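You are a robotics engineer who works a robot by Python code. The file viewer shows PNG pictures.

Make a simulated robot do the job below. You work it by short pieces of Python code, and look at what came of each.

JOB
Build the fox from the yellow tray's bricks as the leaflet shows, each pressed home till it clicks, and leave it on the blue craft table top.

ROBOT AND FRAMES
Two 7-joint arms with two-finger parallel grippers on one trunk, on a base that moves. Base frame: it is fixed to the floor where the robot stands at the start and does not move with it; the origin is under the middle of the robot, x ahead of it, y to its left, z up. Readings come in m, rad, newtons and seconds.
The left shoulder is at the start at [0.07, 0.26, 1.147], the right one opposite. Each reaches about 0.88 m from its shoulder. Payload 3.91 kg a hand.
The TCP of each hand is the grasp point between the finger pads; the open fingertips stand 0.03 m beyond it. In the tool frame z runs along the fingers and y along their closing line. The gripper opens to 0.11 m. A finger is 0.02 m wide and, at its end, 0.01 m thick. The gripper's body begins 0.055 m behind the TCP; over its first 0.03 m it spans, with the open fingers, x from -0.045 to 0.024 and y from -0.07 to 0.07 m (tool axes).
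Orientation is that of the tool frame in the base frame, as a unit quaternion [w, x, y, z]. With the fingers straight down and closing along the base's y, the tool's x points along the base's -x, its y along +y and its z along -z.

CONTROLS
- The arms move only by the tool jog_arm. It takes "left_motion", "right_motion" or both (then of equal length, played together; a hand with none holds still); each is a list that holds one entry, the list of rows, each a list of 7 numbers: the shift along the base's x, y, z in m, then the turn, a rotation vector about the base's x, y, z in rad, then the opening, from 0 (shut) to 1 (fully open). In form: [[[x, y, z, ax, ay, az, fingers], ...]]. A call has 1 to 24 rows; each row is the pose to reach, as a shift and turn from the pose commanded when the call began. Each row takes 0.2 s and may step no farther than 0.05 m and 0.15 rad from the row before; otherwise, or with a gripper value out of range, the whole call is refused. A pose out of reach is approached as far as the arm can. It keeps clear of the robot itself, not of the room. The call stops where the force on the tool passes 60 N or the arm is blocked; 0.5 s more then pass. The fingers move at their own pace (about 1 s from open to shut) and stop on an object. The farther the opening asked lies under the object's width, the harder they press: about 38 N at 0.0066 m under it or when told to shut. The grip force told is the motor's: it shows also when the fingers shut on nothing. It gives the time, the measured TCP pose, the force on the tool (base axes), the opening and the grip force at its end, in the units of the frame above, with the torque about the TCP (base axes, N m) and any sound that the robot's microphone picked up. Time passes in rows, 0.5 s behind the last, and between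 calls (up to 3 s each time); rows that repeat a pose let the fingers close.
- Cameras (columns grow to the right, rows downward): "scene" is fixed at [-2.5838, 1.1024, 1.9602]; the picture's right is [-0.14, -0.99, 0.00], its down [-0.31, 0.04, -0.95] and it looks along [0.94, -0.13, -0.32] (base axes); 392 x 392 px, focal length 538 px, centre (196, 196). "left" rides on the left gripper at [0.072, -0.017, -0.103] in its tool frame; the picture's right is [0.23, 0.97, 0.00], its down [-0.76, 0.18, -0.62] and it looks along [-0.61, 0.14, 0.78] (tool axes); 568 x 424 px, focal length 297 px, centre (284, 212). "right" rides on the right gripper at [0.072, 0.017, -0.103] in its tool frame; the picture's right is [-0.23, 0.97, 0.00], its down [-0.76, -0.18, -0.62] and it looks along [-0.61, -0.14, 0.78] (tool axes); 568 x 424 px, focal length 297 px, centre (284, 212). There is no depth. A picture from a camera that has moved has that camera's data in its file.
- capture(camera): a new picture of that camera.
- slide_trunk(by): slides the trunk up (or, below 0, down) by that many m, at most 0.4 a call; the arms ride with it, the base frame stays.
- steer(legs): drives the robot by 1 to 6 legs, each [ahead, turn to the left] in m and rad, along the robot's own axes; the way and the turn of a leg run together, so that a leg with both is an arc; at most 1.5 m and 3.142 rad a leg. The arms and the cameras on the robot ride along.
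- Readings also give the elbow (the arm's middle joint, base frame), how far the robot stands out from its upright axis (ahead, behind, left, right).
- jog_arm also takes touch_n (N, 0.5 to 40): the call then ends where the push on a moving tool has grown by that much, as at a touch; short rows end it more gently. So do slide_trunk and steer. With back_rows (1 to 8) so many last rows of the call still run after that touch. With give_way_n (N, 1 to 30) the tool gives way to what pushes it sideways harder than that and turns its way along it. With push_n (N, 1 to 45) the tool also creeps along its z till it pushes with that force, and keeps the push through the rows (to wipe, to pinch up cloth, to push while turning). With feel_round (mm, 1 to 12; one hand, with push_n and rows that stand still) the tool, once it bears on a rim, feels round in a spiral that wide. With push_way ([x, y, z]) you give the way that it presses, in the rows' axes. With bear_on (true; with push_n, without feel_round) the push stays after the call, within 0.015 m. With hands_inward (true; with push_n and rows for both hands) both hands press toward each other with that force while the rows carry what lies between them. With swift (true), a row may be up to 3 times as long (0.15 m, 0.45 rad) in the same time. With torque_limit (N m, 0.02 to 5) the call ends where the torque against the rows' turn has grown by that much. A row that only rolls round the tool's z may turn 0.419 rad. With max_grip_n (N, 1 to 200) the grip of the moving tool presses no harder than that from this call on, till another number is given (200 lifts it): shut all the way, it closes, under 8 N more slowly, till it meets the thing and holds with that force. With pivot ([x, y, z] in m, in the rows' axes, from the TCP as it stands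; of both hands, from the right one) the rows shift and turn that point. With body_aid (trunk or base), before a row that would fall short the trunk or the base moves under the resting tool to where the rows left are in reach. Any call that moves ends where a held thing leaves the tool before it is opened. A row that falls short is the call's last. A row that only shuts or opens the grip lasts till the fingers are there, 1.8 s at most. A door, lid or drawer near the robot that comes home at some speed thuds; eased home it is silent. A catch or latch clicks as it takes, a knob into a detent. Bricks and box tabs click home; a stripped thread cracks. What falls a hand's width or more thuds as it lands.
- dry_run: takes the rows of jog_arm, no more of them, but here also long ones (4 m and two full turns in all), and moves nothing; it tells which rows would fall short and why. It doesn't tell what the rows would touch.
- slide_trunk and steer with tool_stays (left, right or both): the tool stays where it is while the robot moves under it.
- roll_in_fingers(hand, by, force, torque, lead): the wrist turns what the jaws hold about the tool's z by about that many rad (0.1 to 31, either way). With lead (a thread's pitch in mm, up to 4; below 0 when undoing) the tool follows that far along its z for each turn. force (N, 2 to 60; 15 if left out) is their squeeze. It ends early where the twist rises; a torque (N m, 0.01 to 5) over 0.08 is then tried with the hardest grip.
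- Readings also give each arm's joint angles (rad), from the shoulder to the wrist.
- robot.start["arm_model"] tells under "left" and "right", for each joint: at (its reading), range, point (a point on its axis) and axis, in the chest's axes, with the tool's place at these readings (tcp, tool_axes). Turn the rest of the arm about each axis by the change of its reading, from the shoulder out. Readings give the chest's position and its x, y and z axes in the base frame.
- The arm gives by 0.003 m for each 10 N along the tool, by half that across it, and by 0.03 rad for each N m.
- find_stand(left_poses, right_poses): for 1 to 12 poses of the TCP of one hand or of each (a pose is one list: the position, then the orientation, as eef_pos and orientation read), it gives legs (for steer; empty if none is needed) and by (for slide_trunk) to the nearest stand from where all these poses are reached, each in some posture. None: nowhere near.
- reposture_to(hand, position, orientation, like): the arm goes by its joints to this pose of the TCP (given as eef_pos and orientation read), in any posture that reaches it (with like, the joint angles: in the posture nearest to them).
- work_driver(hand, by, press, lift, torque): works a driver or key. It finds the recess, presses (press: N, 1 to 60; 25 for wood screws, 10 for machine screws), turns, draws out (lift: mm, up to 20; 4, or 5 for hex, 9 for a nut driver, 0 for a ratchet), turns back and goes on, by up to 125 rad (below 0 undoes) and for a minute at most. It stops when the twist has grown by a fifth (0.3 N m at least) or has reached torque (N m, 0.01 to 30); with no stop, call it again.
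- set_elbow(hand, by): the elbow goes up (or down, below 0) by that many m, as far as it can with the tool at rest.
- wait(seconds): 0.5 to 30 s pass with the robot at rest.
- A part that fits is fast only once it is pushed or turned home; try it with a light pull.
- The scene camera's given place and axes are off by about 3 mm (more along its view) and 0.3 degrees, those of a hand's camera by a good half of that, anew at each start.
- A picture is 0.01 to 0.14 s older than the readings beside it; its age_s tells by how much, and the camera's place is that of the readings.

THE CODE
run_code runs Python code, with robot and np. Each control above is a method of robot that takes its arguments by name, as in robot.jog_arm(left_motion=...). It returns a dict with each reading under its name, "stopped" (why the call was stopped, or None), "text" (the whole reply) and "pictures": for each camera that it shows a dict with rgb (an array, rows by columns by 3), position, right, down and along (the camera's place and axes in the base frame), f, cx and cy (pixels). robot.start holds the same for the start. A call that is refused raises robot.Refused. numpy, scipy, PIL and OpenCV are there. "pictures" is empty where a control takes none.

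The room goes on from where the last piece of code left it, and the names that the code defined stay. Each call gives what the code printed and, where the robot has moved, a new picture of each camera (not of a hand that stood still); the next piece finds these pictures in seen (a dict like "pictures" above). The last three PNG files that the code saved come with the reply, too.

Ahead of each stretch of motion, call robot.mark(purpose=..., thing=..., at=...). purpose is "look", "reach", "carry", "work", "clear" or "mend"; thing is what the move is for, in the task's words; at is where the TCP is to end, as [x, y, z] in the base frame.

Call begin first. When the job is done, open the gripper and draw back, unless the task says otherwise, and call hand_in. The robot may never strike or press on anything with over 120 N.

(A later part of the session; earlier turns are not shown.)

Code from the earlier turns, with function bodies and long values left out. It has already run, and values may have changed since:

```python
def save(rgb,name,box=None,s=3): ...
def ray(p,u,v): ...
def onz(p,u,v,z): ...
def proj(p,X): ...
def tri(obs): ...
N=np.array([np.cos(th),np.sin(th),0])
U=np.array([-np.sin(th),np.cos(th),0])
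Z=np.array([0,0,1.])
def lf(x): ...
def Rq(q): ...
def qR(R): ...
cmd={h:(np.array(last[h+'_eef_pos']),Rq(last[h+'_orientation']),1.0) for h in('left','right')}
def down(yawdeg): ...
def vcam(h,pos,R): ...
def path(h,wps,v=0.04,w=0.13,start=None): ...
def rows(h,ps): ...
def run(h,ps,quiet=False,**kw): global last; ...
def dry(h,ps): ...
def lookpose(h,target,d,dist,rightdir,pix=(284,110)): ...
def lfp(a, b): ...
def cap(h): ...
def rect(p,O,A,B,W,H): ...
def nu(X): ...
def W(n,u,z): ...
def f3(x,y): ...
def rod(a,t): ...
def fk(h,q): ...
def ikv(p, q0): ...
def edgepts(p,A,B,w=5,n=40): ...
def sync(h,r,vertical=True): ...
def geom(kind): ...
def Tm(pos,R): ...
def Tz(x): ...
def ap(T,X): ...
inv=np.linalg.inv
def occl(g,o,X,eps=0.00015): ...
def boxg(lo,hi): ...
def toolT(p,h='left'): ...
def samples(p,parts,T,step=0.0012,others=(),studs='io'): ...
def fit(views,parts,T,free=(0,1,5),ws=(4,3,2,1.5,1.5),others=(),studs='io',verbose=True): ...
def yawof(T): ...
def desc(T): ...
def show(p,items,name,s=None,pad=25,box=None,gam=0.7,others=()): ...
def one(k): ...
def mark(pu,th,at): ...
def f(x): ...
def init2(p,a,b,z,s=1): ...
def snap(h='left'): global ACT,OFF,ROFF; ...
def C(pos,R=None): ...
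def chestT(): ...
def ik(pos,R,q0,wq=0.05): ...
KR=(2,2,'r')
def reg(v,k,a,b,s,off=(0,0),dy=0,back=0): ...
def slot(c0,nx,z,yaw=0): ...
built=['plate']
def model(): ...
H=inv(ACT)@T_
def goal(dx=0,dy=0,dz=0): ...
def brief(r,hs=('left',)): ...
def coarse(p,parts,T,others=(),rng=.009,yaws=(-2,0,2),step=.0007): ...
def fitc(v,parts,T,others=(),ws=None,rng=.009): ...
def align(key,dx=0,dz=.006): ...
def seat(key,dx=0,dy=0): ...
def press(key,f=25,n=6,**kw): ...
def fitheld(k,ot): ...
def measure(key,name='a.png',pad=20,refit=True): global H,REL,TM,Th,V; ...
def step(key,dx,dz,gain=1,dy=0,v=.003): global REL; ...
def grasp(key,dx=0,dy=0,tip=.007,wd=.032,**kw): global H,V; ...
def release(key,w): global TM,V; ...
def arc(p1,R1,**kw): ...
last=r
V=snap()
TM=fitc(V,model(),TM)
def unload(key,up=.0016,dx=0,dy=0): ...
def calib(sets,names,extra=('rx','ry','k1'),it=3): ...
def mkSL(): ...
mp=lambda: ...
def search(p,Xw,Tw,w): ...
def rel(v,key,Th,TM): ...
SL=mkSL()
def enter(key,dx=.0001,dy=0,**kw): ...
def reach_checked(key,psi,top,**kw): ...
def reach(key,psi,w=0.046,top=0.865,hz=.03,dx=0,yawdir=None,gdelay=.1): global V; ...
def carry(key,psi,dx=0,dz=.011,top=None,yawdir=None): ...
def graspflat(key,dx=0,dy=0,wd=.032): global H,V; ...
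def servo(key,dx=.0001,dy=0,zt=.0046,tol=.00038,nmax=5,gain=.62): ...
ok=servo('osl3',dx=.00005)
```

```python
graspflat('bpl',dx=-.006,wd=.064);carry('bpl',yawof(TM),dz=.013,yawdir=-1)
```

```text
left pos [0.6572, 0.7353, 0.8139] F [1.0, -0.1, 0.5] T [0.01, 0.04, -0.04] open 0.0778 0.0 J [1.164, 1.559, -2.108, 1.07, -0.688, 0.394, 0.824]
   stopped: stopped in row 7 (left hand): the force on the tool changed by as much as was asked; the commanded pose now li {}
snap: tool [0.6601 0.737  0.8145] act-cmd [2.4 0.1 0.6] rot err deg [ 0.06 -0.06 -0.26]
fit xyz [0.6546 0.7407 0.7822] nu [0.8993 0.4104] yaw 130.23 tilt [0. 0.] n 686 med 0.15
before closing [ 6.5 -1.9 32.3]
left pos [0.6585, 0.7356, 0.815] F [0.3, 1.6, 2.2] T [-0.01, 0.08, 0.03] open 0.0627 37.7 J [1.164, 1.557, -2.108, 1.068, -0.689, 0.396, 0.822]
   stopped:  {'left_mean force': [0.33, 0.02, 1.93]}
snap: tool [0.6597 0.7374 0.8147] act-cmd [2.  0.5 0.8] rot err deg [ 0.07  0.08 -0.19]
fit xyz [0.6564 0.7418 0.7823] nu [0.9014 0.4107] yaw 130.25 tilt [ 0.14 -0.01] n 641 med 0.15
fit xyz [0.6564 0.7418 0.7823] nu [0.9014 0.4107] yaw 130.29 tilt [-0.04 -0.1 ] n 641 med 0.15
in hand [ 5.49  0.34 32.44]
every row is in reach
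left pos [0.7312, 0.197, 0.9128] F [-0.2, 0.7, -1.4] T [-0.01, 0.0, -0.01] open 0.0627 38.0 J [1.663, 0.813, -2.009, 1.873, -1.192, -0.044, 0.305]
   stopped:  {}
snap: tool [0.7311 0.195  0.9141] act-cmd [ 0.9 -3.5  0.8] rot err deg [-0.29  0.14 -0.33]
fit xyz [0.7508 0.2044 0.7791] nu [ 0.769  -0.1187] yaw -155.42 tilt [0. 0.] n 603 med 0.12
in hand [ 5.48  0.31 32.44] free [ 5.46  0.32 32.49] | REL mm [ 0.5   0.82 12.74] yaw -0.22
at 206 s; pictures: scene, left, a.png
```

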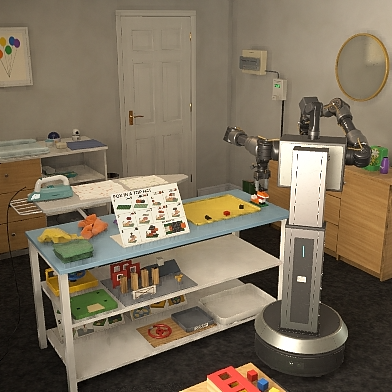

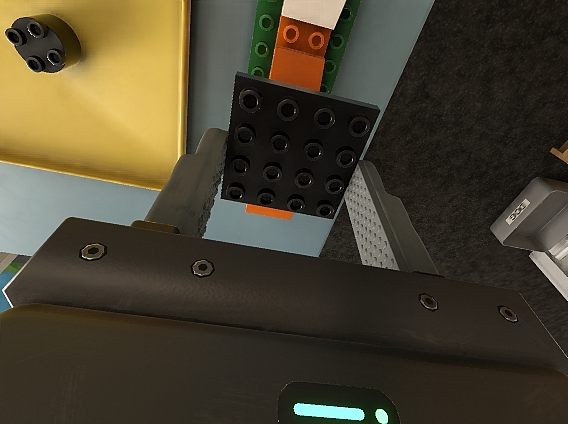

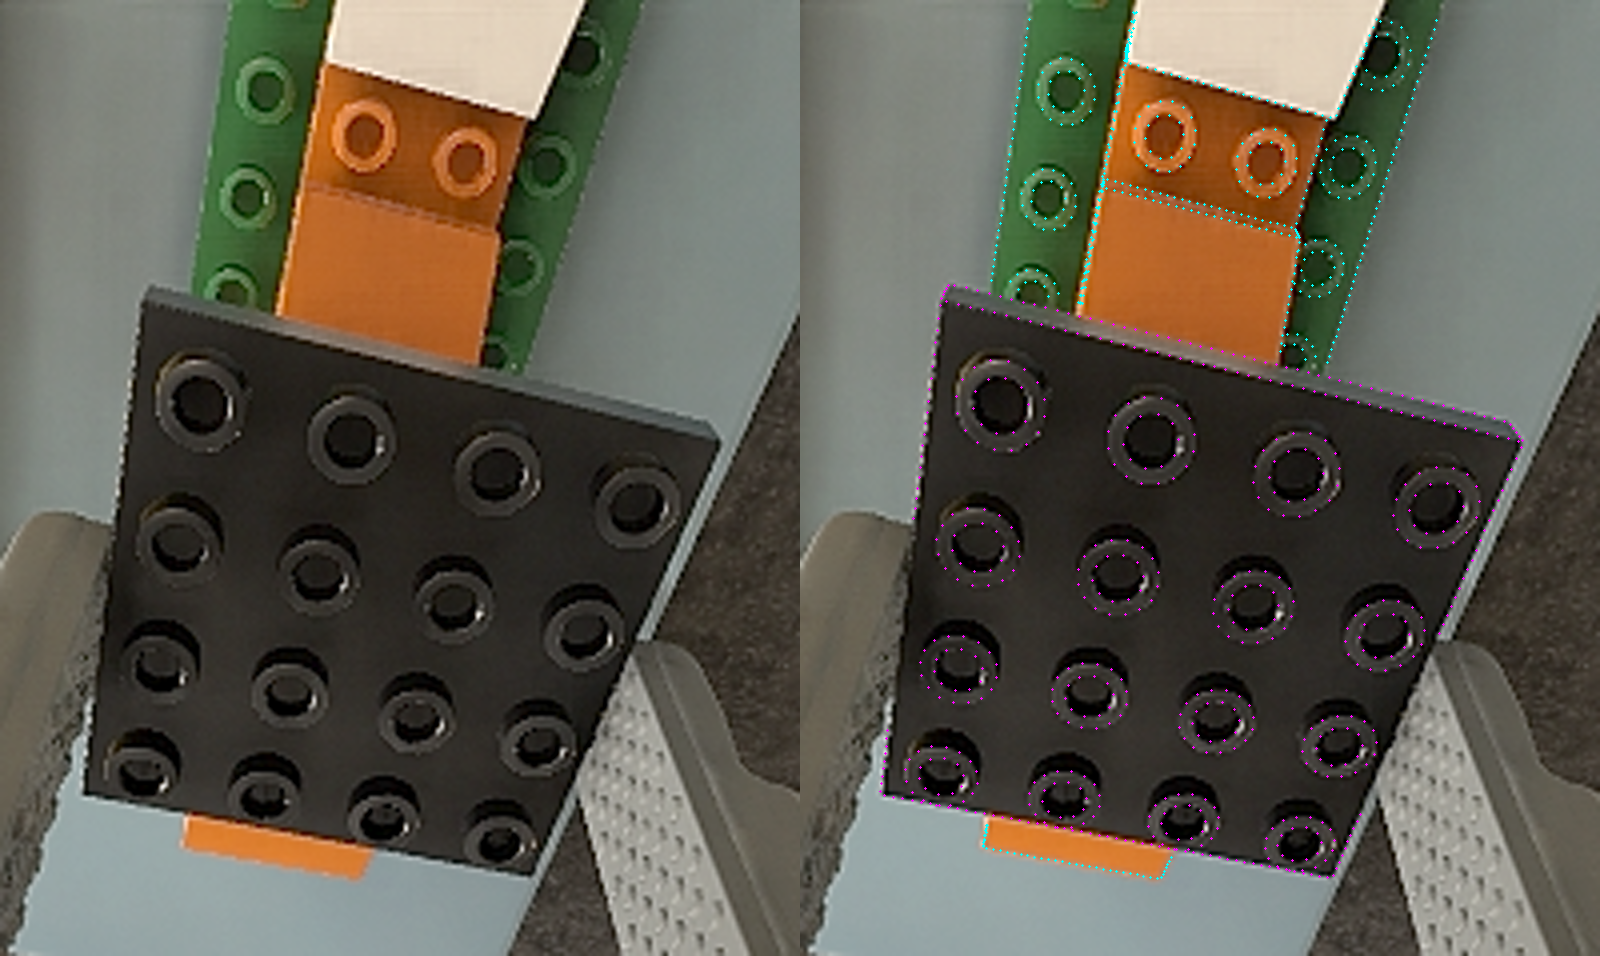

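```python
step('bpl',0,.0056,.6,v=.003);ok=servo('bpl',dx=0)
if ok: r=enter('bpl',dx=0,f=22)
```

```text
left pos [0.7309, 0.1988, 0.9059] F [0.0, 0.4, -1.0] T [0.02, 0.02, -0.03] open 0.0627 37.8 J [1.648, 0.813, -2.011, 1.868, -1.183, -0.056, 0.304]
   stopped:  {}
snap: tool [0.7307 0.1961 0.9061] act-cmd [ 0.4 -3.   0. ] rot err deg [-0.28 -0.03 -0.22]
fit xyz [0.7516 0.2051 0.7771] nu [ 0.77   -0.1184] yaw -155.50 tilt [0. 0.] n 640 med 0.10
in hand [ 5.48  0.31 32.44] free [ 5.46  0.32 32.49] | REL mm [1.31 0.02 6.75] yaw -0.03
left pos [0.7308, 0.1976, 0.9047] F [-1.2, -0.1, 0.2] T [-0.03, 0.01, 0.02] open 0.0627 37.7 J [1.644, 0.805, -2.012, 1.861, -1.187, -0.059, 0.305]
   stopped:  {}
snap: tool [0.7306 0.1946 0.9053] act-cmd [-0.4 -4.8  1.4] rot err deg [ 0.21  0.09 -0.27]
fit xyz [0.7503 0.2039 0.7784] nu [ 0.7684 -0.1189] yaw -155.47 tilt [0. 0.] n 627 med 0.13
in hand [ 5.48  0.32 32.44] free [ 5.47  0.33 32.48] | REL mm [0.39 0.48 4.63] yaw -0.10
left pos [0.7311, 0.1978, 0.9043] F [1.8, -0.3, -0.1] T [0.0, 0.01, -0.01] open 0.0627 38.0 J [1.644, 0.805, -2.014, 1.859, -1.185, -0.058, 0.304]
   stopped:  {}
snap: tool [0.7307 0.1948 0.905 ] act-cmd [-0.4 -5.   1. ] rot err deg [ 0.18  0.1  -0.26]
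fit xyz [0.7503 0.2039 0.7784] nu [ 0.7683 -0.1189] yaw -155.43 tilt [0. 0.] n 626 med 0.12
in hand [ 5.48  0.31 32.44] free [ 5.47  0.32 32.48] | REL mm [0.06 0.32 4.27] yaw -0.14
ALIGNED
left pos [0.731, 0.1993, 0.9036] F [0.1, -0.5, 0.8] T [0.01, -0.01, -0.04] open 0.0627 37.9 J [1.644, 0.808, -2.014, 1.857, -1.185, -0.058, 0.3]
   stopped:  {}
snap: tool [0.7316 0.1963 0.9041] act-cmd [ 0.5 -3.5  1.4] rot err deg [ 0.06  0.11 -0.21]
fit xyz [0.7508 0.2045 0.7776] nu [ 0.7691 -0.1186] yaw -155.44 tilt [0. 0.] n 628 med 0.11
in hand [ 5.48  0.32 32.44] free [ 5.46  0.33 32.47] | REL mm [-0.53 -0.32  4.25] yaw -0.07
NOT PRESSED
at 208 s; pictures: scene, left, a.png
```

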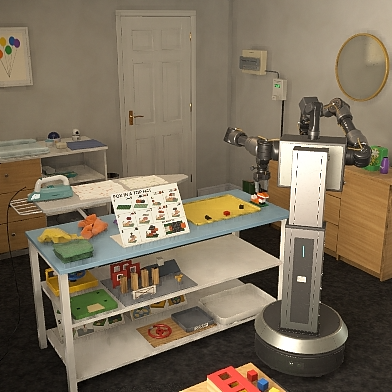

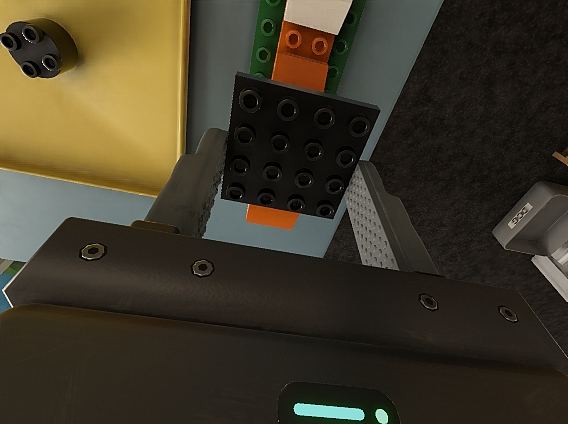

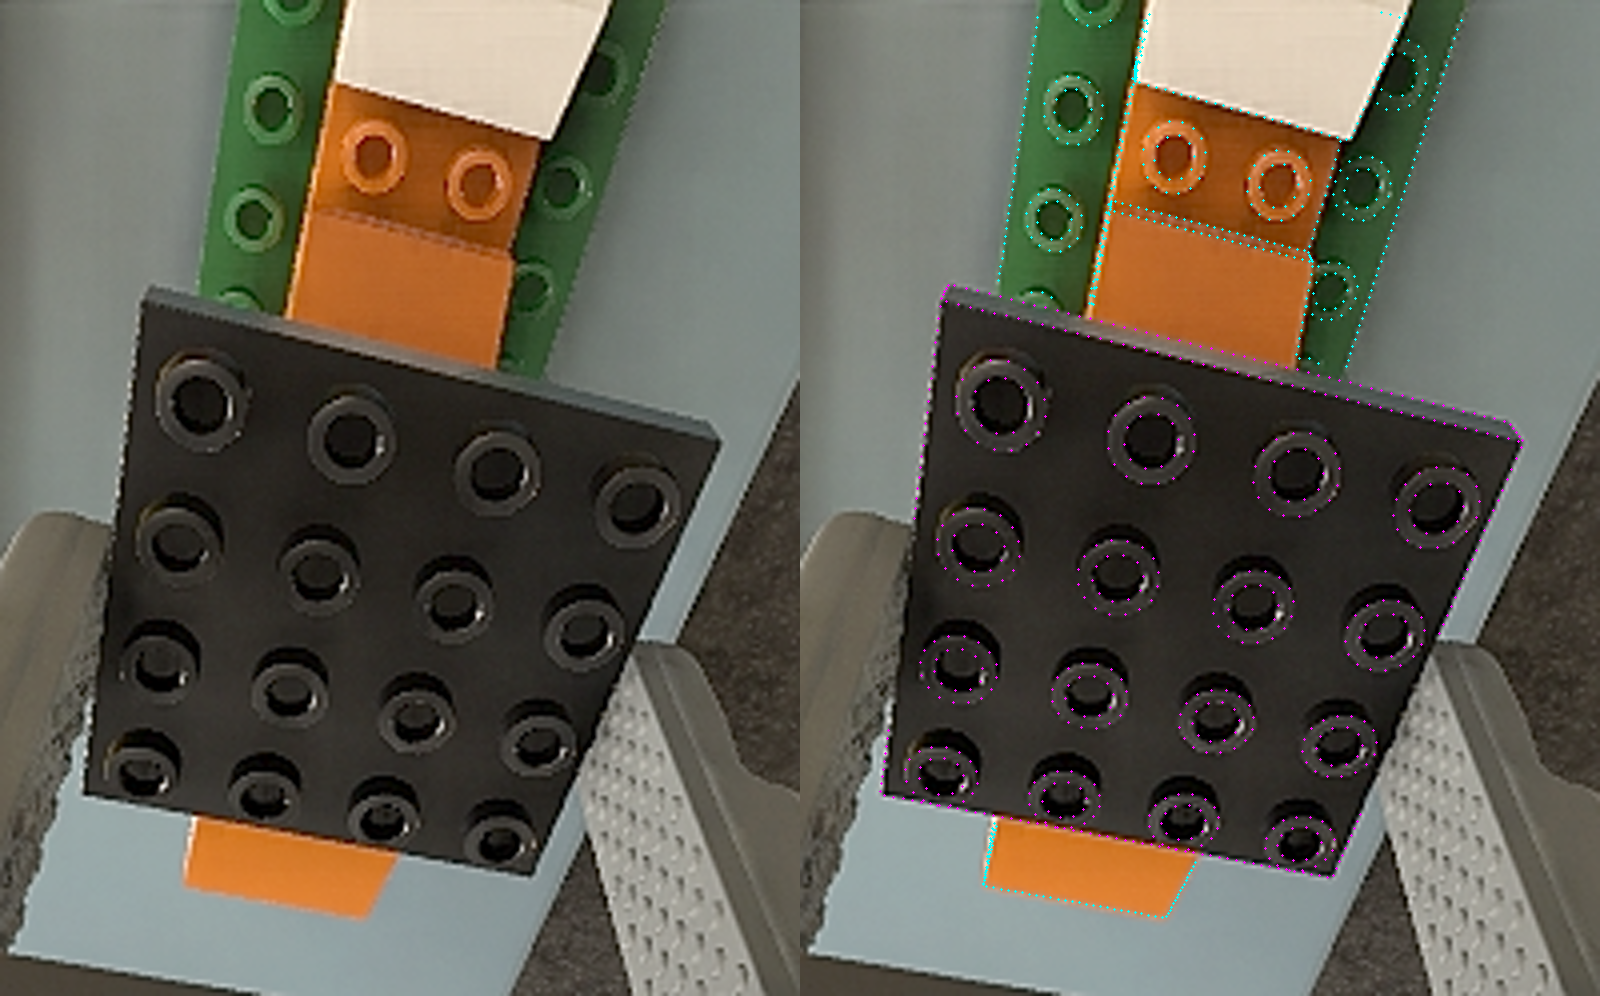

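```python
step('bpl',0,.0044,.75,v=.001)
```

```text
left pos [0.7316, 0.198, 0.904] F [-0.3, 1.0, 0.4] T [0.02, 0.03, -0.01] open 0.0627 37.8 J [1.642, 0.805, -2.012, 1.857, -1.185, -0.058, 0.302]
   stopped:  {}
snap: tool [0.7306 0.1957 0.9042] act-cmd [-0.2 -3.8  1.4] rot err deg [ 0.15  0.14 -0.21]
fit xyz [0.7501 0.2044 0.778 ] nu [ 0.7684 -0.1184] yaw -155.39 tilt [0. 0.] n 627 med 0.12
in hand [ 5.47  0.31 32.44] free [ 5.46  0.32 32.48] | REL mm [-0.09  0.01  3.97] yaw -0.12
at 209 s; pictures: scene, a.png
```

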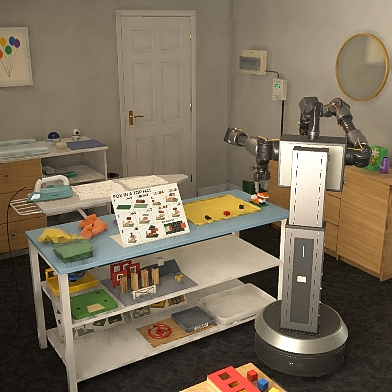

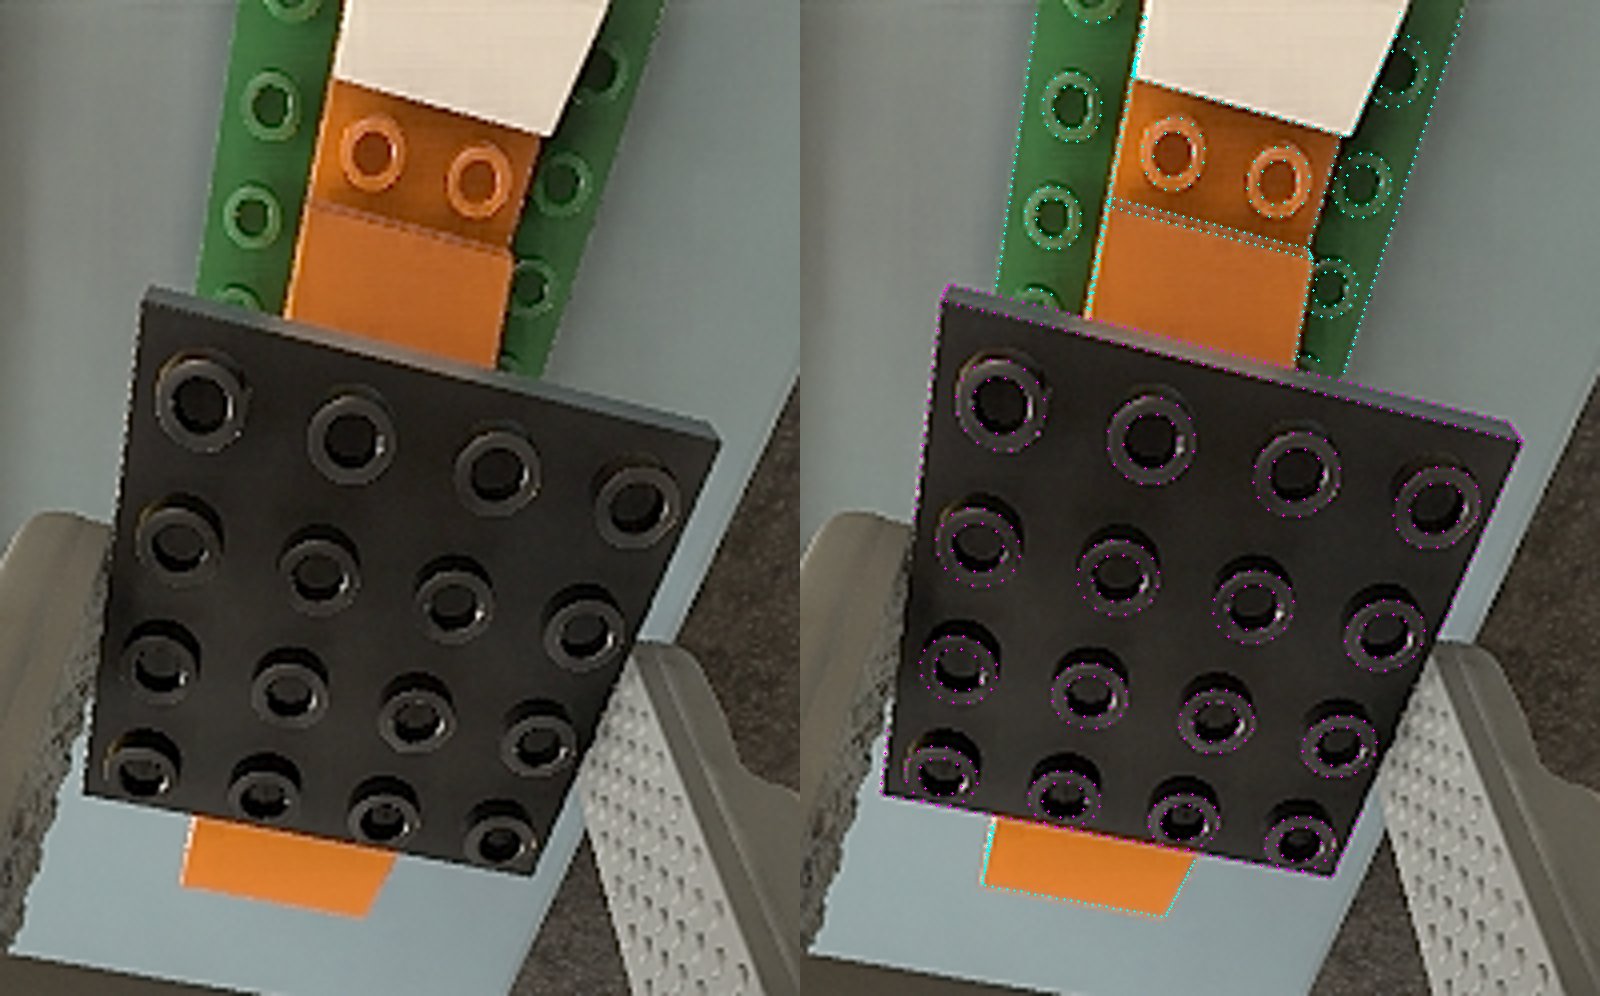

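```python
r=press('bpl',f=22)
```

```text
left pos [0.7314, 0.1978, 0.8995] F [2.4, 4.0, 22.0] T [0.04, 0.11, -0.04] open 0.0627 38.4 J [1.63, 0.805, -2.012, 1.847, -1.176, -0.068, 0.293]
   stopped:  {'left_mean force': [2.3, 2.53, 15.31], 'heard': 'click'}
snap: tool [0.7304 0.195  0.9   ] act-cmd [-0.4 -4.5 10.2] rot err deg [-0.01 -0.13 -0.15]
fit xyz [0.7501 0.2036 0.7775] nu [ 0.7681 -0.1191] yaw -155.38 tilt [0. 0.] n 634 med 0.10
in hand [ 5.49  0.31 32.44] free [ 5.48  0.31 32.46] | REL mm [-0.04  0.04  0.2 ] yaw -0.08
at 210 s; pictures: scene, left, a.png
```

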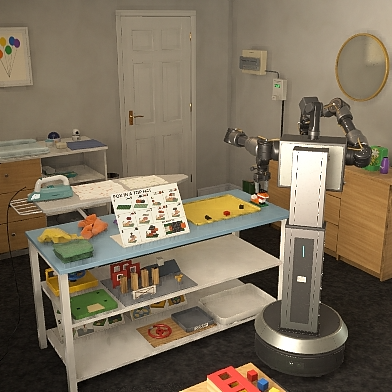

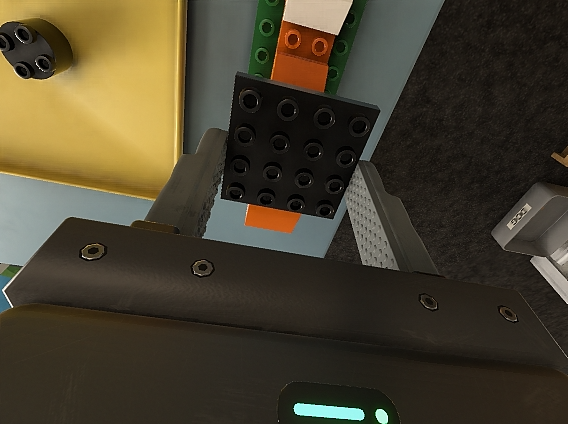

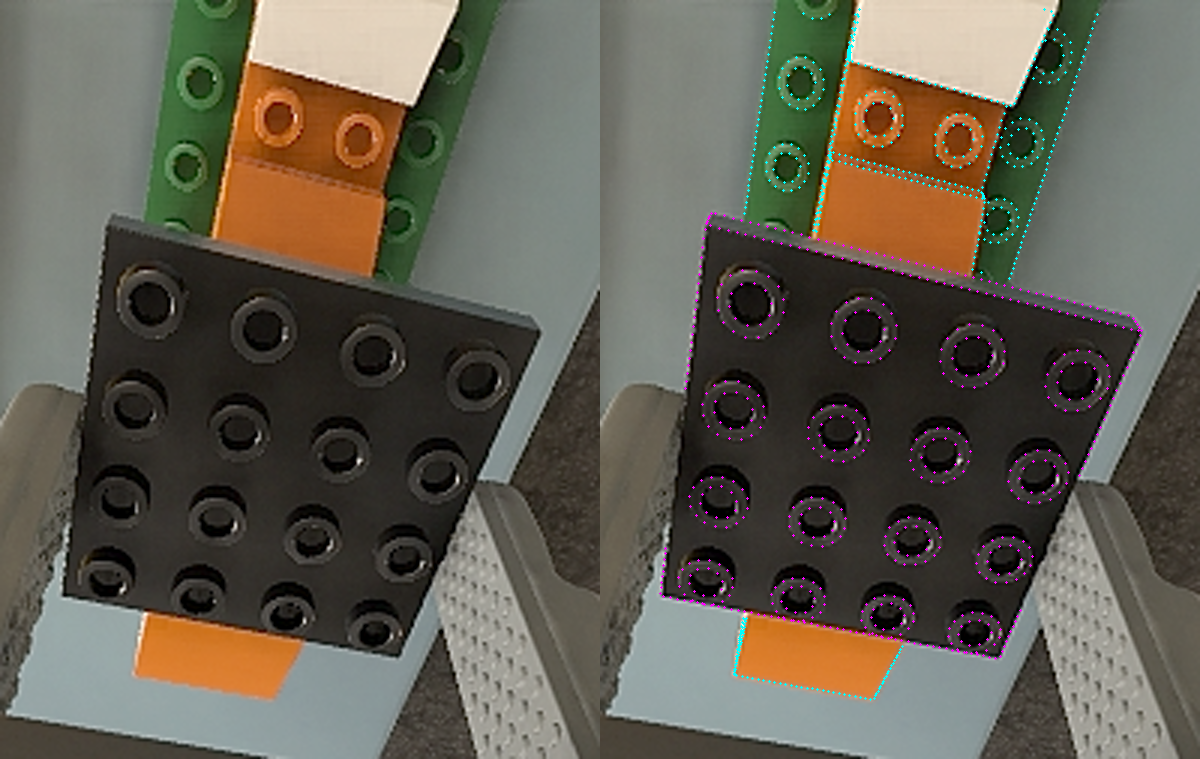

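```python
release('bpl',.080);reach_checked('rnd',-128,.935,w=.046)
```

```text
left pos [0.7296, 0.1982, 0.8999] F [0.5, 0.1, -0.5] T [0.0, 0.0, -0.03] open 0.0799 0.1 J [1.632, 0.808, -2.009, 1.859, -1.18, -0.073, 0.302]
   stopped:  {}
snap: tool [0.7306 0.1947 0.9008] act-cmd [-0.3 -4.8  1.8] rot err deg [-0.07 -0.15 -0.19]
fit xyz [0.751  0.2033 0.7786] nu [ 0.7688 -0.1198] yaw -155.49 tilt [0. 0.] n 1336 med 0.13
part in tool after release [ 6.1  0.6 32.4]
every row is in reach
left pos [0.6664, 0.3404, 0.8433] F [-0.4, 0.1, 0.0] T [-0.02, -0.01, -0.01] open 0.0454 0.0 J [1.52, 1.182, -2.117, 2.023, -1.035, -0.262, 0.524]
   stopped:  {}
snap: tool [0.6673 0.3378 0.844 ] act-cmd [ 1.7 -3.9  0.5] rot err deg [ 0.12  0.16 -0.39]
elbow [0.776  0.2375 1.2276]
fit xyz [0.6657 0.3439 0.782 ] nu [0.748  0.0434] yaw -37.94 tilt [0. 0.] n 213 med 0.16
in tool [ 3.8 -4.7 62. ]
at 214 s; pictures: scene, left, a.png
```

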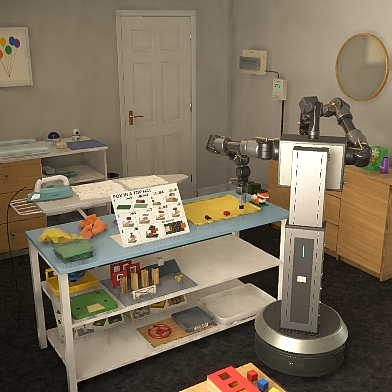

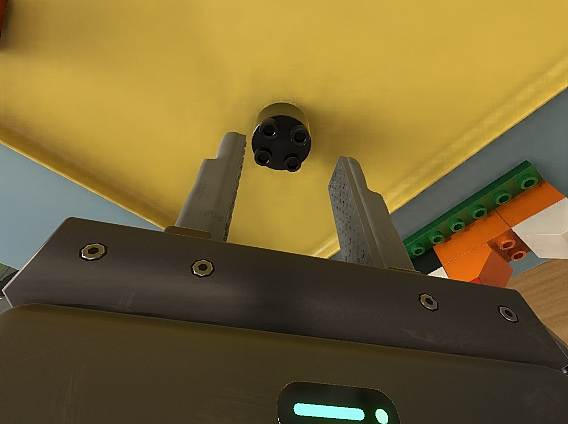

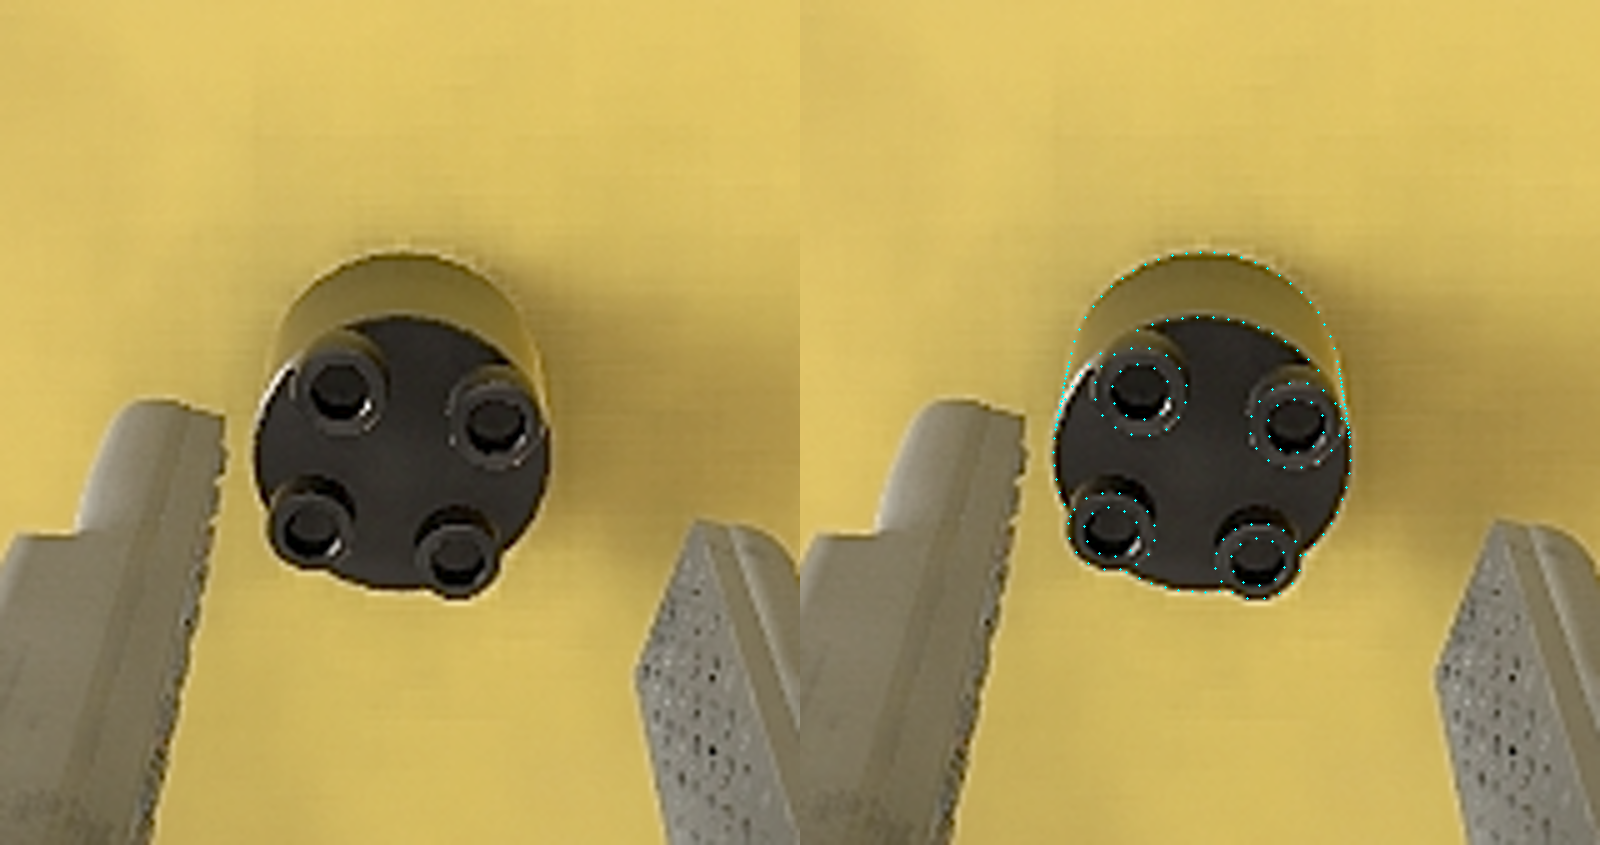

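```python
grasp('rnd',tip=.0068);carry('rnd',yawof(TM),dz=.011)
```

```text
snap: tool [0.6645 0.3444 0.821 ] act-cmd [ 0.4 -3.4  0.7] rot err deg [ 0.06 -0.15 -0.42]
fit xyz [0.6649 0.3438 0.7823] nu [0.7472 0.0436] yaw -38.07 tilt [0. 0.] n 213 med 0.19
before closing [-0.4  0.4 38.7]
left pos [0.6646, 0.3475, 0.8206] F [1.0, 1.4, -0.7] T [0.02, -0.01, 0.01] open 0.0301 37.9 J [1.452, 1.176, -2.122, 1.981, -0.963, -0.293, 0.482]
   stopped:  {'left_mean force': [-0.1, -0.09, 0.09]}
snap: tool [0.666  0.3446 0.8202] act-cmd [ 1.9 -3.1 -0.1] rot err deg [ 0.08 -0.14 -0.44]
fit xyz [0.6666 0.3445 0.7817] nu [0.7491 0.0436] yaw -37.95 tilt [ 0.01 -0.01] n 165 med 0.17
in hand [ 0.26  0.37 38.5 ]
used [ 0.31  0.35 38.4 ]
every row is in reach
left pos [0.7373, 0.1974, 0.9223] F [-0.2, 0.5, -0.1] T [0.0, 0.0, -0.01] open 0.0301 38.2 J [1.67, 0.817, -1.988, 1.859, -1.216, -0.033, 0.297]
   stopped:  {}
snap: tool [0.7381 0.194  0.9222] act-cmd [ 1.  -5.5 -1.4] rot err deg [-0.33 -0.19 -0.2 ]
fit xyz [0.7511 0.2033 0.7778] nu [ 0.7688 -0.1198] yaw -155.56 tilt [0. 0.] n 959 med 0.18
in hand [ 0.27  0.31 38.4 ] free [ 0.2   0.33 38.52] | REL mm [-0.58  3.66  9.75] yaw -0.17
at 219 s; pictures: scene, left, a.png
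```

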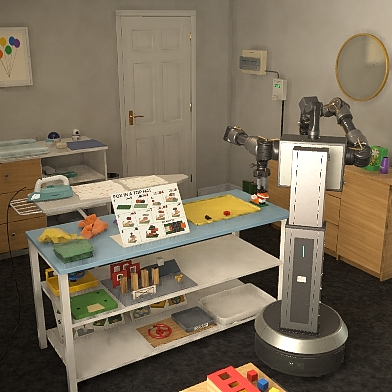

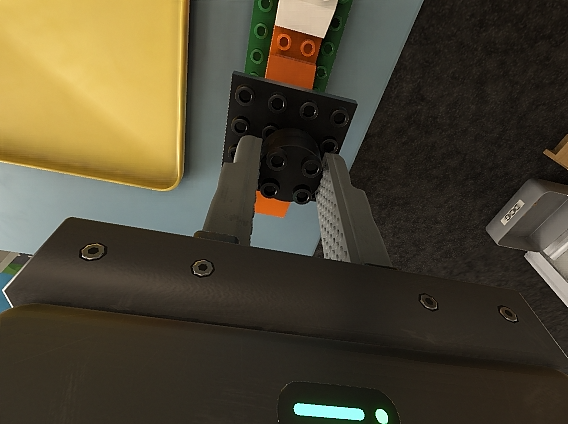

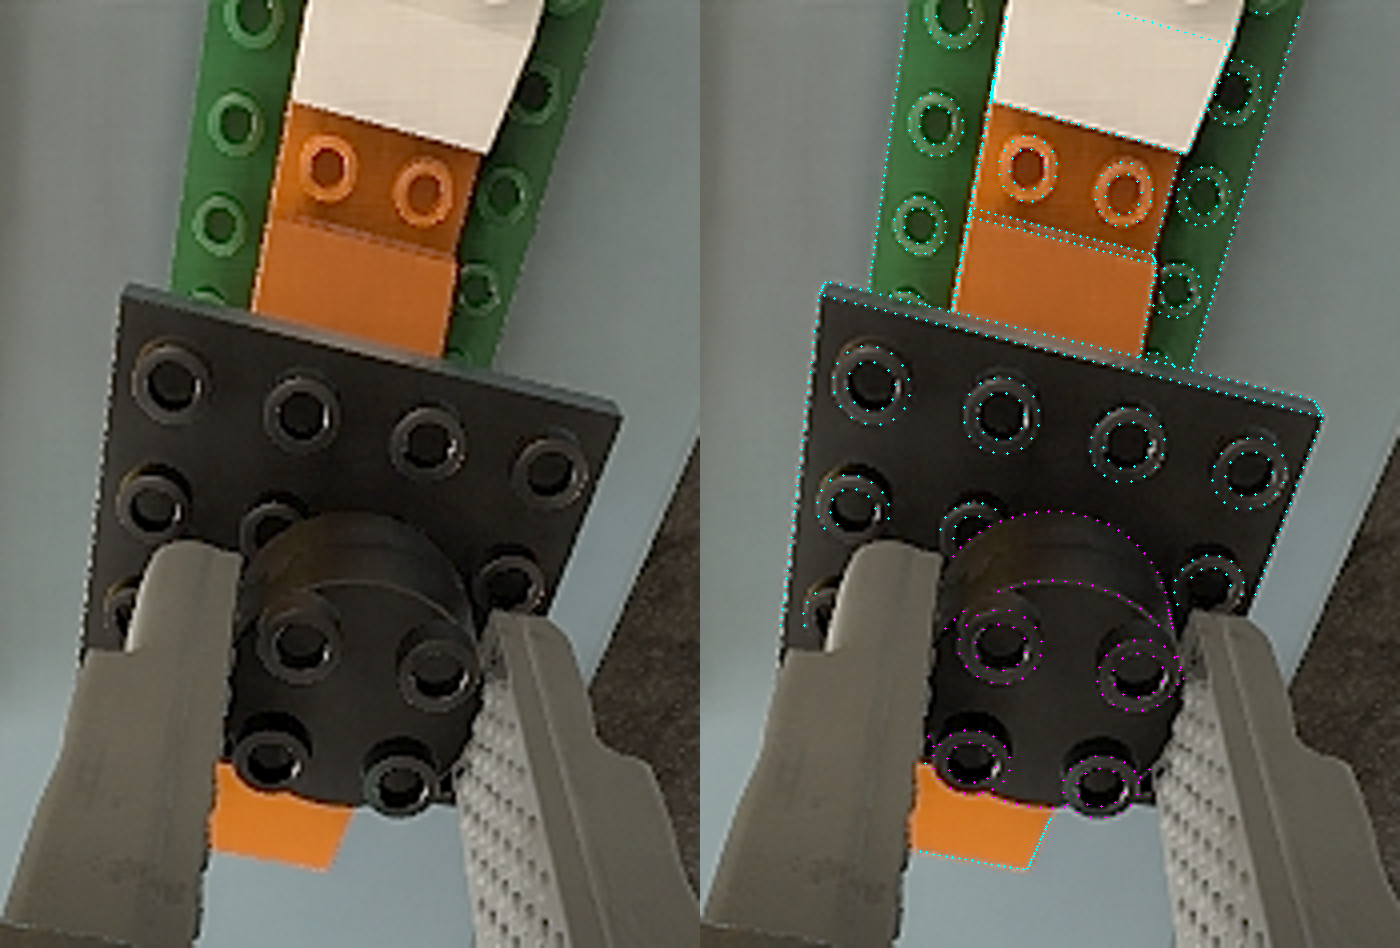

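```python
step('rnd',0,.0056,.7,v=.003);ok=servo('rnd',dx=0)
if ok: r=enter('rnd',dx=0,f=22)
```

```text
left pos [0.7363, 0.2004, 0.9197] F [-1.0, 0.6, 0.2] T [-0.02, -0.04, 0.02] open 0.0301 38.4 J [1.663, 0.824, -1.99, 1.862, -1.211, -0.04, 0.291]
   stopped:  {}
snap: tool [0.7349 0.197  0.9201] act-cmd [-0.7 -4.6  0.7] rot err deg [-0.37 -0.29 -0.08]
fit xyz [0.7495 0.2034 0.7785] nu [ 0.7675 -0.1191] yaw -155.48 tilt [0. 0.] n 952 med 0.14
in hand [ 0.32  0.3  38.4 ] free [ 0.55  0.23 38.01] | REL mm [-0.44  0.33  7.06] yaw -0.12
left pos [0.7373, 0.2017, 0.9174] F [0.3, -0.5, -1.0] T [-0.02, -0.04, -0.01] open 0.0301 38.1 J [1.66, 0.824, -1.99, 1.862, -1.21, -0.044, 0.291]
   stopped:  {}
snap: tool [0.7354 0.1974 0.9174] act-cmd [ 0.1 -4.3  0.4] rot err deg [-0.45 -0.15 -0.11]
fit xyz [0.7502 0.2032 0.7777] nu [ 0.768  -0.1195] yaw -155.56 tilt [0. 0.] n 952 med 0.12
in hand [ 0.32  0.32 38.4 ] free [ 0.51  0.25 38.08] | REL mm [-0.42 -0.25  5.17] yaw -0.08
left pos [0.7373, 0.2016, 0.9174] F [0.2, -0.2, 0.3] T [0.01, -0.01, 0.0] open 0.0301 38.2 J [1.66, 0.824, -1.99, 1.862, -1.21, -0.045, 0.291]
   stopped:  {}
snap: tool [0.7353 0.1973 0.9174] act-cmd [ 0.2 -4.2  1. ] rot err deg [-0.45 -0.17 -0.11]
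fit xyz [0.7501 0.2031 0.7776] nu [ 0.7679 -0.1195] yaw -155.58 tilt [0. 0.] n 953 med 0.11
in hand [ 0.32  0.32 38.4 ] free [ 0.6   0.2  37.92] | REL mm [-0.39 -0.2   5.2 ] yaw -0.01
left pos [0.7349, 0.201, 0.9173] F [0.1, -1.0, 0.1] T [0.03, 0.01, -0.01] open 0.0301 37.7 J [1.656, 0.826, -1.99, 1.864, -1.208, -0.049, 0.291]
   stopped:  {}
snap: tool [0.7349 0.1988 0.9148] act-cmd [-0.1 -2.5 -1. ] rot err deg [-0.37 -0.26 -0.09]
fit xyz [0.7506 0.2046 0.7765] nu [ 0.769  -0.1184] yaw -155.47 tilt [0. 0.] n 938 med 0.13
in hand [ 0.33  0.34 38.4 ] free [ 0.72  0.22 37.75] | REL mm [ 0.35 -0.68  3.75] yaw -0.12
left pos [0.7347, 0.2006, 0.9169] F [0.7, 0.4, -0.3] T [0.05, -0.05, 0.01] open 0.0301 38.0 J [1.658, 0.824, -1.99, 1.864, -1.208, -0.047, 0.293]
   stopped:  {}
snap: tool [0.7358 0.1966 0.9171] act-cmd [ 0.5 -4.4  0.4] rot err deg [-0.35 -0.21 -0.08]
fit xyz [0.7514 0.2031 0.778 ] nu [ 0.7691 -0.1201] yaw -155.46 tilt [0. 0.] n 932 med 0.14
in hand [ 0.32  0.31 38.4 ] free [ 0.67  0.22 37.82] | REL mm [0.57 0.03 4.43] yaw -0.16
left pos [0.7355, 0.2, 0.9177] F [-0.2, -0.3, 0.0] T [0.02, 0.0, 0.03] open 0.0301 37.4 J [1.66, 0.824, -1.988, 1.864, -1.21, -0.045, 0.293]
   stopped:  {}
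snap: tool [0.7355 0.1984 0.9179] act-cmd [-0.1 -2.7  1.2] rot err deg [-0.34 -0.3  -0.1 ]
fit xyz [0.751  0.2049 0.7781] nu [ 0.7694 -0.1183] yaw -155.53 tilt [0. 0.] n 935 med 0.14
in hand [ 0.34  0.32 38.4 ] free [ 0.64  0.22 37.88] | REL mm [0.37 0.11 5.2 ] yaw -0.18
ALIGNED
left pos [0.7356, 0.2003, 0.9155] F [1.6, 0.2, 1.4] T [-0.02, -0.04, -0.02] open 0.0301 38.1 J [1.655, 0.824, -1.99, 1.862, -1.206, -0.051, 0.291]
   stopped:  {}
snap: tool [0.7348 0.1978 0.9164] act-cmd [-1.  -3.4  1.9] rot err deg [-0.33 -0.31 -0.08]
fit xyz [0.7501 0.2041 0.7786] nu [ 0.7683 -0.1186] yaw -155.62 tilt [0. 0.] n 941 med 0.12
in hand [ 0.3   0.34 38.4 ] free [ 0.98  0.12 37.27] | REL mm [0.2  0.05 3.21] yaw 0.09
left pos [0.7355, 0.2003, 0.9114] F [0.2, 3.4, 20.3] T [0.08, -0.06, -0.02] open 0.0301 38.1 J [1.642, 0.819, -1.988, 1.847, -1.201, -0.054, 0.281]
   stopped:  {'left_mean force': [0.12, 1.88, 15.27], 'heard': 'click'}
snap: tool [0.7352 0.1976 0.9128] act-cmd [-0.6 -3.6 10.3] rot err deg [-0.26 -0.34 -0.14]
fit xyz [0.7505 0.204  0.7784] nu [ 0.7686 -0.1189] yaw -155.61 tilt [0. 0.] n 974 med 0.13
in hand [ 0.28  0.31 38.4 ] free [ 0.85  0.16 37.43] | REL mm [ 0.18  0.1  -0.2 ] yaw -0.03
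at 224 s; pictures: scene, left, a.png
```

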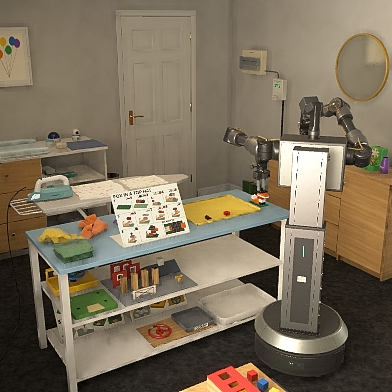

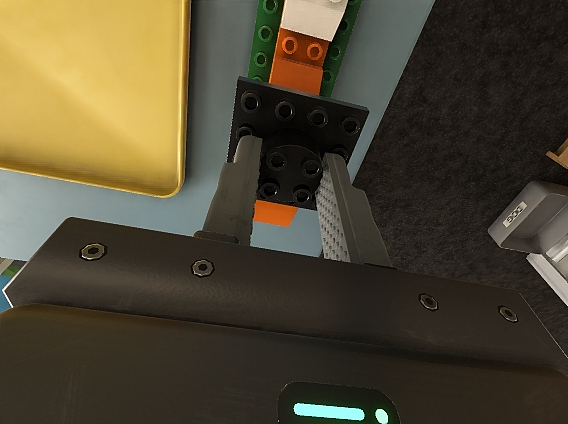

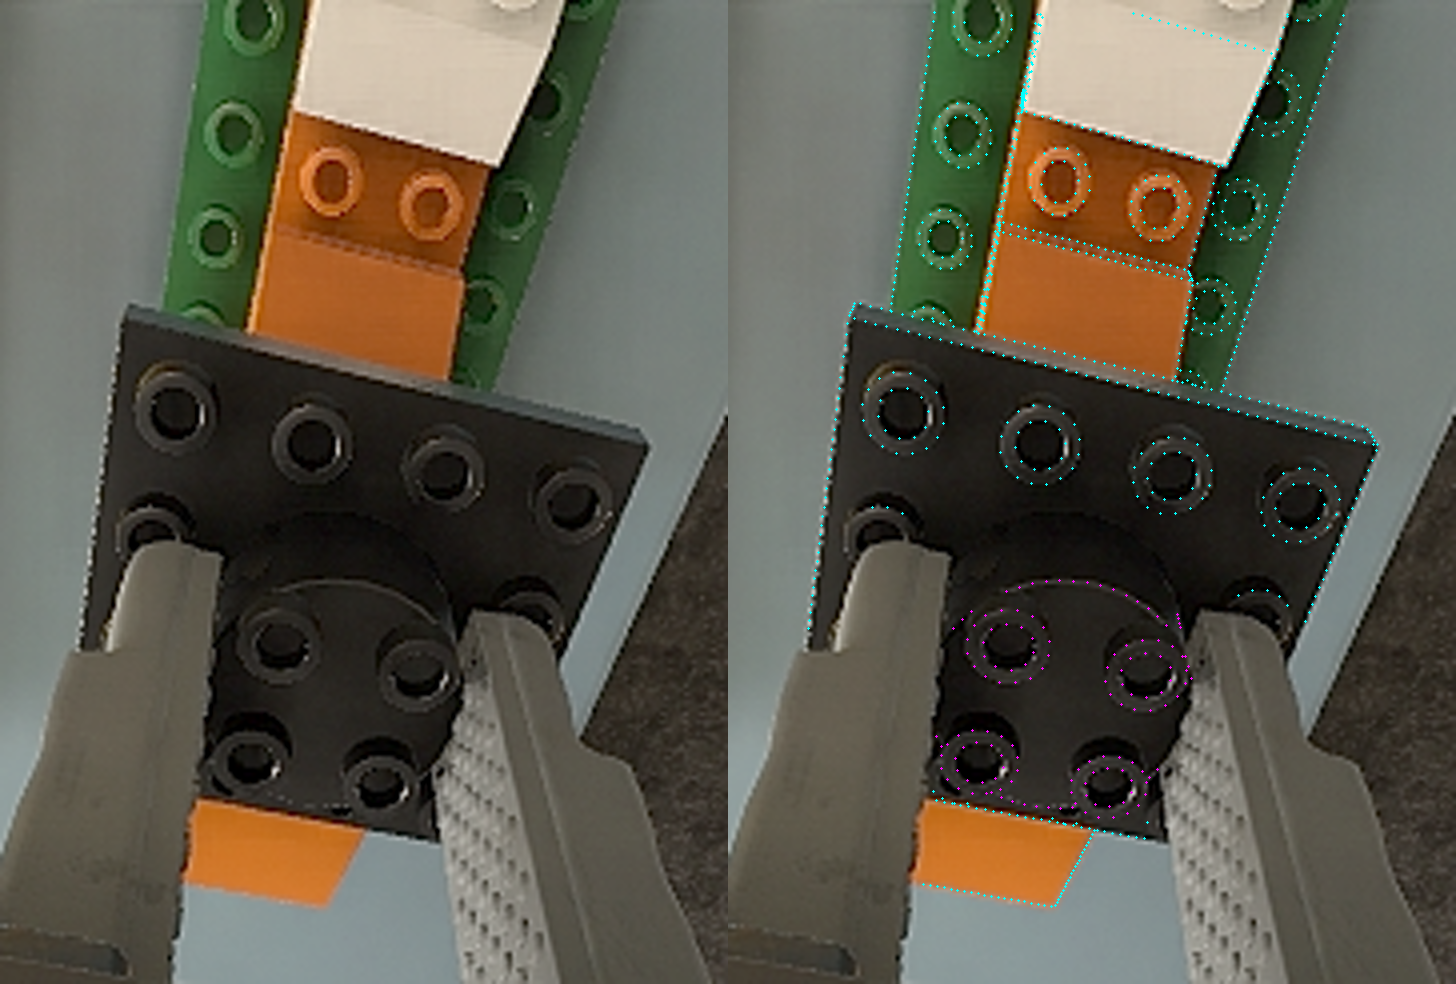

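```python
z0=last['left_eef_pos'][2];up=last['left_ft_force'][2]*.00044;c0=cmd['left'][0]+[0,0,up]
mark('work','fox',ACT[:3,3]+[0,0,.003])
r=run('left',path('left',[(c0+[0,0,.0035],None,None,.004)]))
V=snap();Th=ACT@H;T0=Th@inv(Tz([0,0,0,yawof(Th)-yawof(TM)]))@inv(SL['rnd'][1])
T1=fitc(V,model(),T0,[(KR,Th)],rng=.004);T1=fit([V],model(),T1,free=range(6),ws=(2,1.5),others=[(KR,Th)])
print('lift mm',(r['left_eef_pos'][2]-z0)*1e3,'hat vs model',((inv(T1@SL['rnd'][1])@Th)[:3,3]*1e3).round(2))
show(V,[(model(),T1),(one(KR),Th)],'a.png')
```

```text
left pos [0.735, 0.1999, 0.9148] F [-0.2, 0.2, -0.7] T [0.02, 0.04, -0.02] open 0.0301 38.0 J [1.649, 0.822, -1.983, 1.857, -1.213, -0.044, 0.288]
   stopped:  {}
snap: tool [0.7353 0.1973 0.9146] act-cmd [-0.4 -3.9 -0.3] rot err deg [-0.25  0.12 -0.15]
fit xyz [0.7498 0.2037 0.7801] nu [ 0.7678 -0.1189] yaw -155.63 tilt [0.37 0.05] n 975 med 0.15
fit xyz [0.7497 0.2039 0.78  ] nu [ 0.7679 -0.1187] yaw -155.73 tilt [ 0.38 -0.19] n 972 med 0.13
lift mm 3.3999999999999586 hat vs model [ 0.15 -0.04 -0.05]
at 225 s; pictures: scene, left, a.png
```

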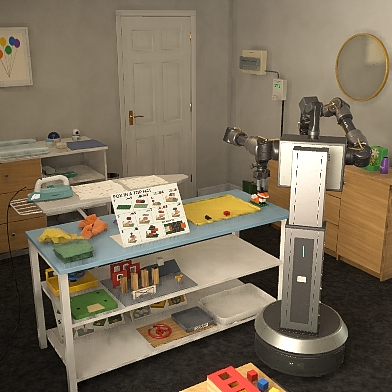

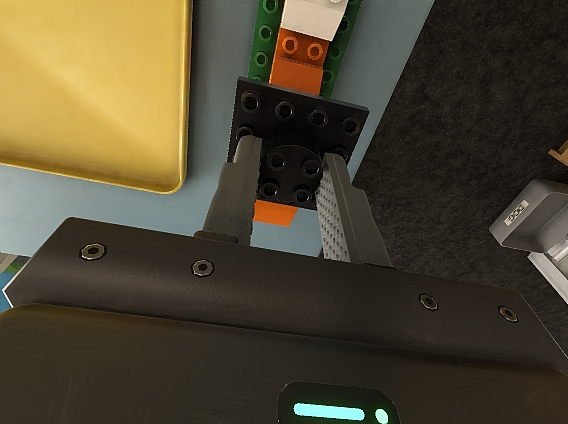

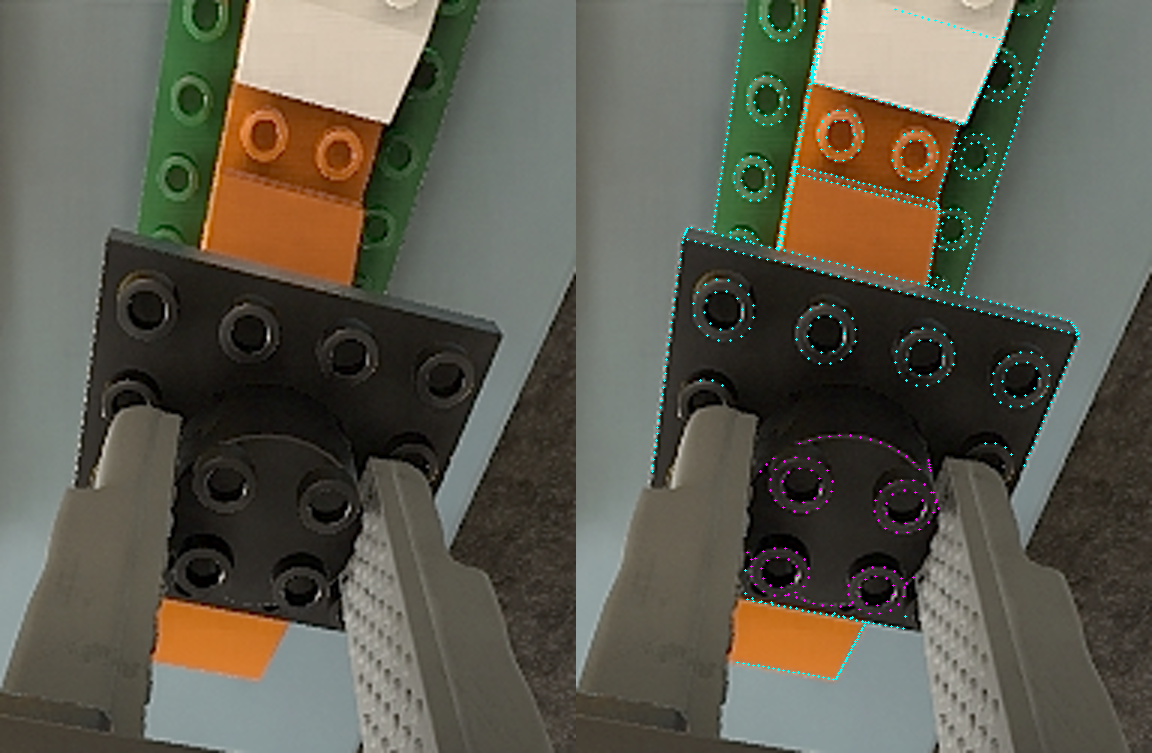

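```python
mark('carry','fox',ACT[:3,3]-[0,0,.003])
r=run('left',path('left',[(c0-[0,0,.0003],None,None,.002)]))
mark('clear','fox',ACT[:3,3]-[0,0,.003]);r=run('left',path('left',[(None,None,.06/.11)]));built.append('rnd')
a=np.radians(45);pe,Re=lookpose('left',W(.765,-.119,.835),-U*np.cos(a)-Z*np.sin(a),.33,N,(284,150));print(nu(pe))
ps=arc(pe,Re,g=1,top=.99,v=.03);d=dry('left',ps)
if 'every row' in d['text']:
    mark('clear','fox',pe);r=run('left',ps);V=snap();TM[2,3]=.778;TM=fitc(V,model(),TM,rng=.012);show(V,[(model(),TM)],'a.png')
```

```text
left pos [0.7354, 0.2011, 0.9127] F [0.5, 0.0, 2.2] T [-0.05, -0.08, 0.03] open 0.0301 38.0 J [1.642, 0.822, -1.984, 1.854, -1.206, -0.054, 0.284]
   stopped:  {}
left pos [0.7351, 0.2011, 0.9099] F [0.0, -0.4, -0.6] T [-0.02, -0.01, 0.02] open 0.06 0.0 J [1.641, 0.817, -1.986, 1.855, -1.211, -0.058, 0.293]
   stopped:  {'left_mean force': [0.21, 0.05, 1.68]}
[0.7674 0.0111 0.9945]
every row is in reach
left pos [0.6967, 0.3217, 0.9944] F [0.1, -0.6, 0.6] T [-0.02, -0.02, -0.01] open 0.1095 0.1 J [1.808, 1.449, -1.876, 2.196, -1.175, -0.019, 1.342]
   stopped:  {}
snap: tool [0.6982 0.3221 0.9968] act-cmd [ 1.7 -0.1  2.3] rot err deg [-0.23 -0.25  0.09]
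fit xyz [0.7521 0.207  0.7798] nu [ 0.7712 -0.1168] yaw -155.58 tilt [0. 0.] n 2611 med 0.17
at 230 s; pictures: scene, left, a.png
```

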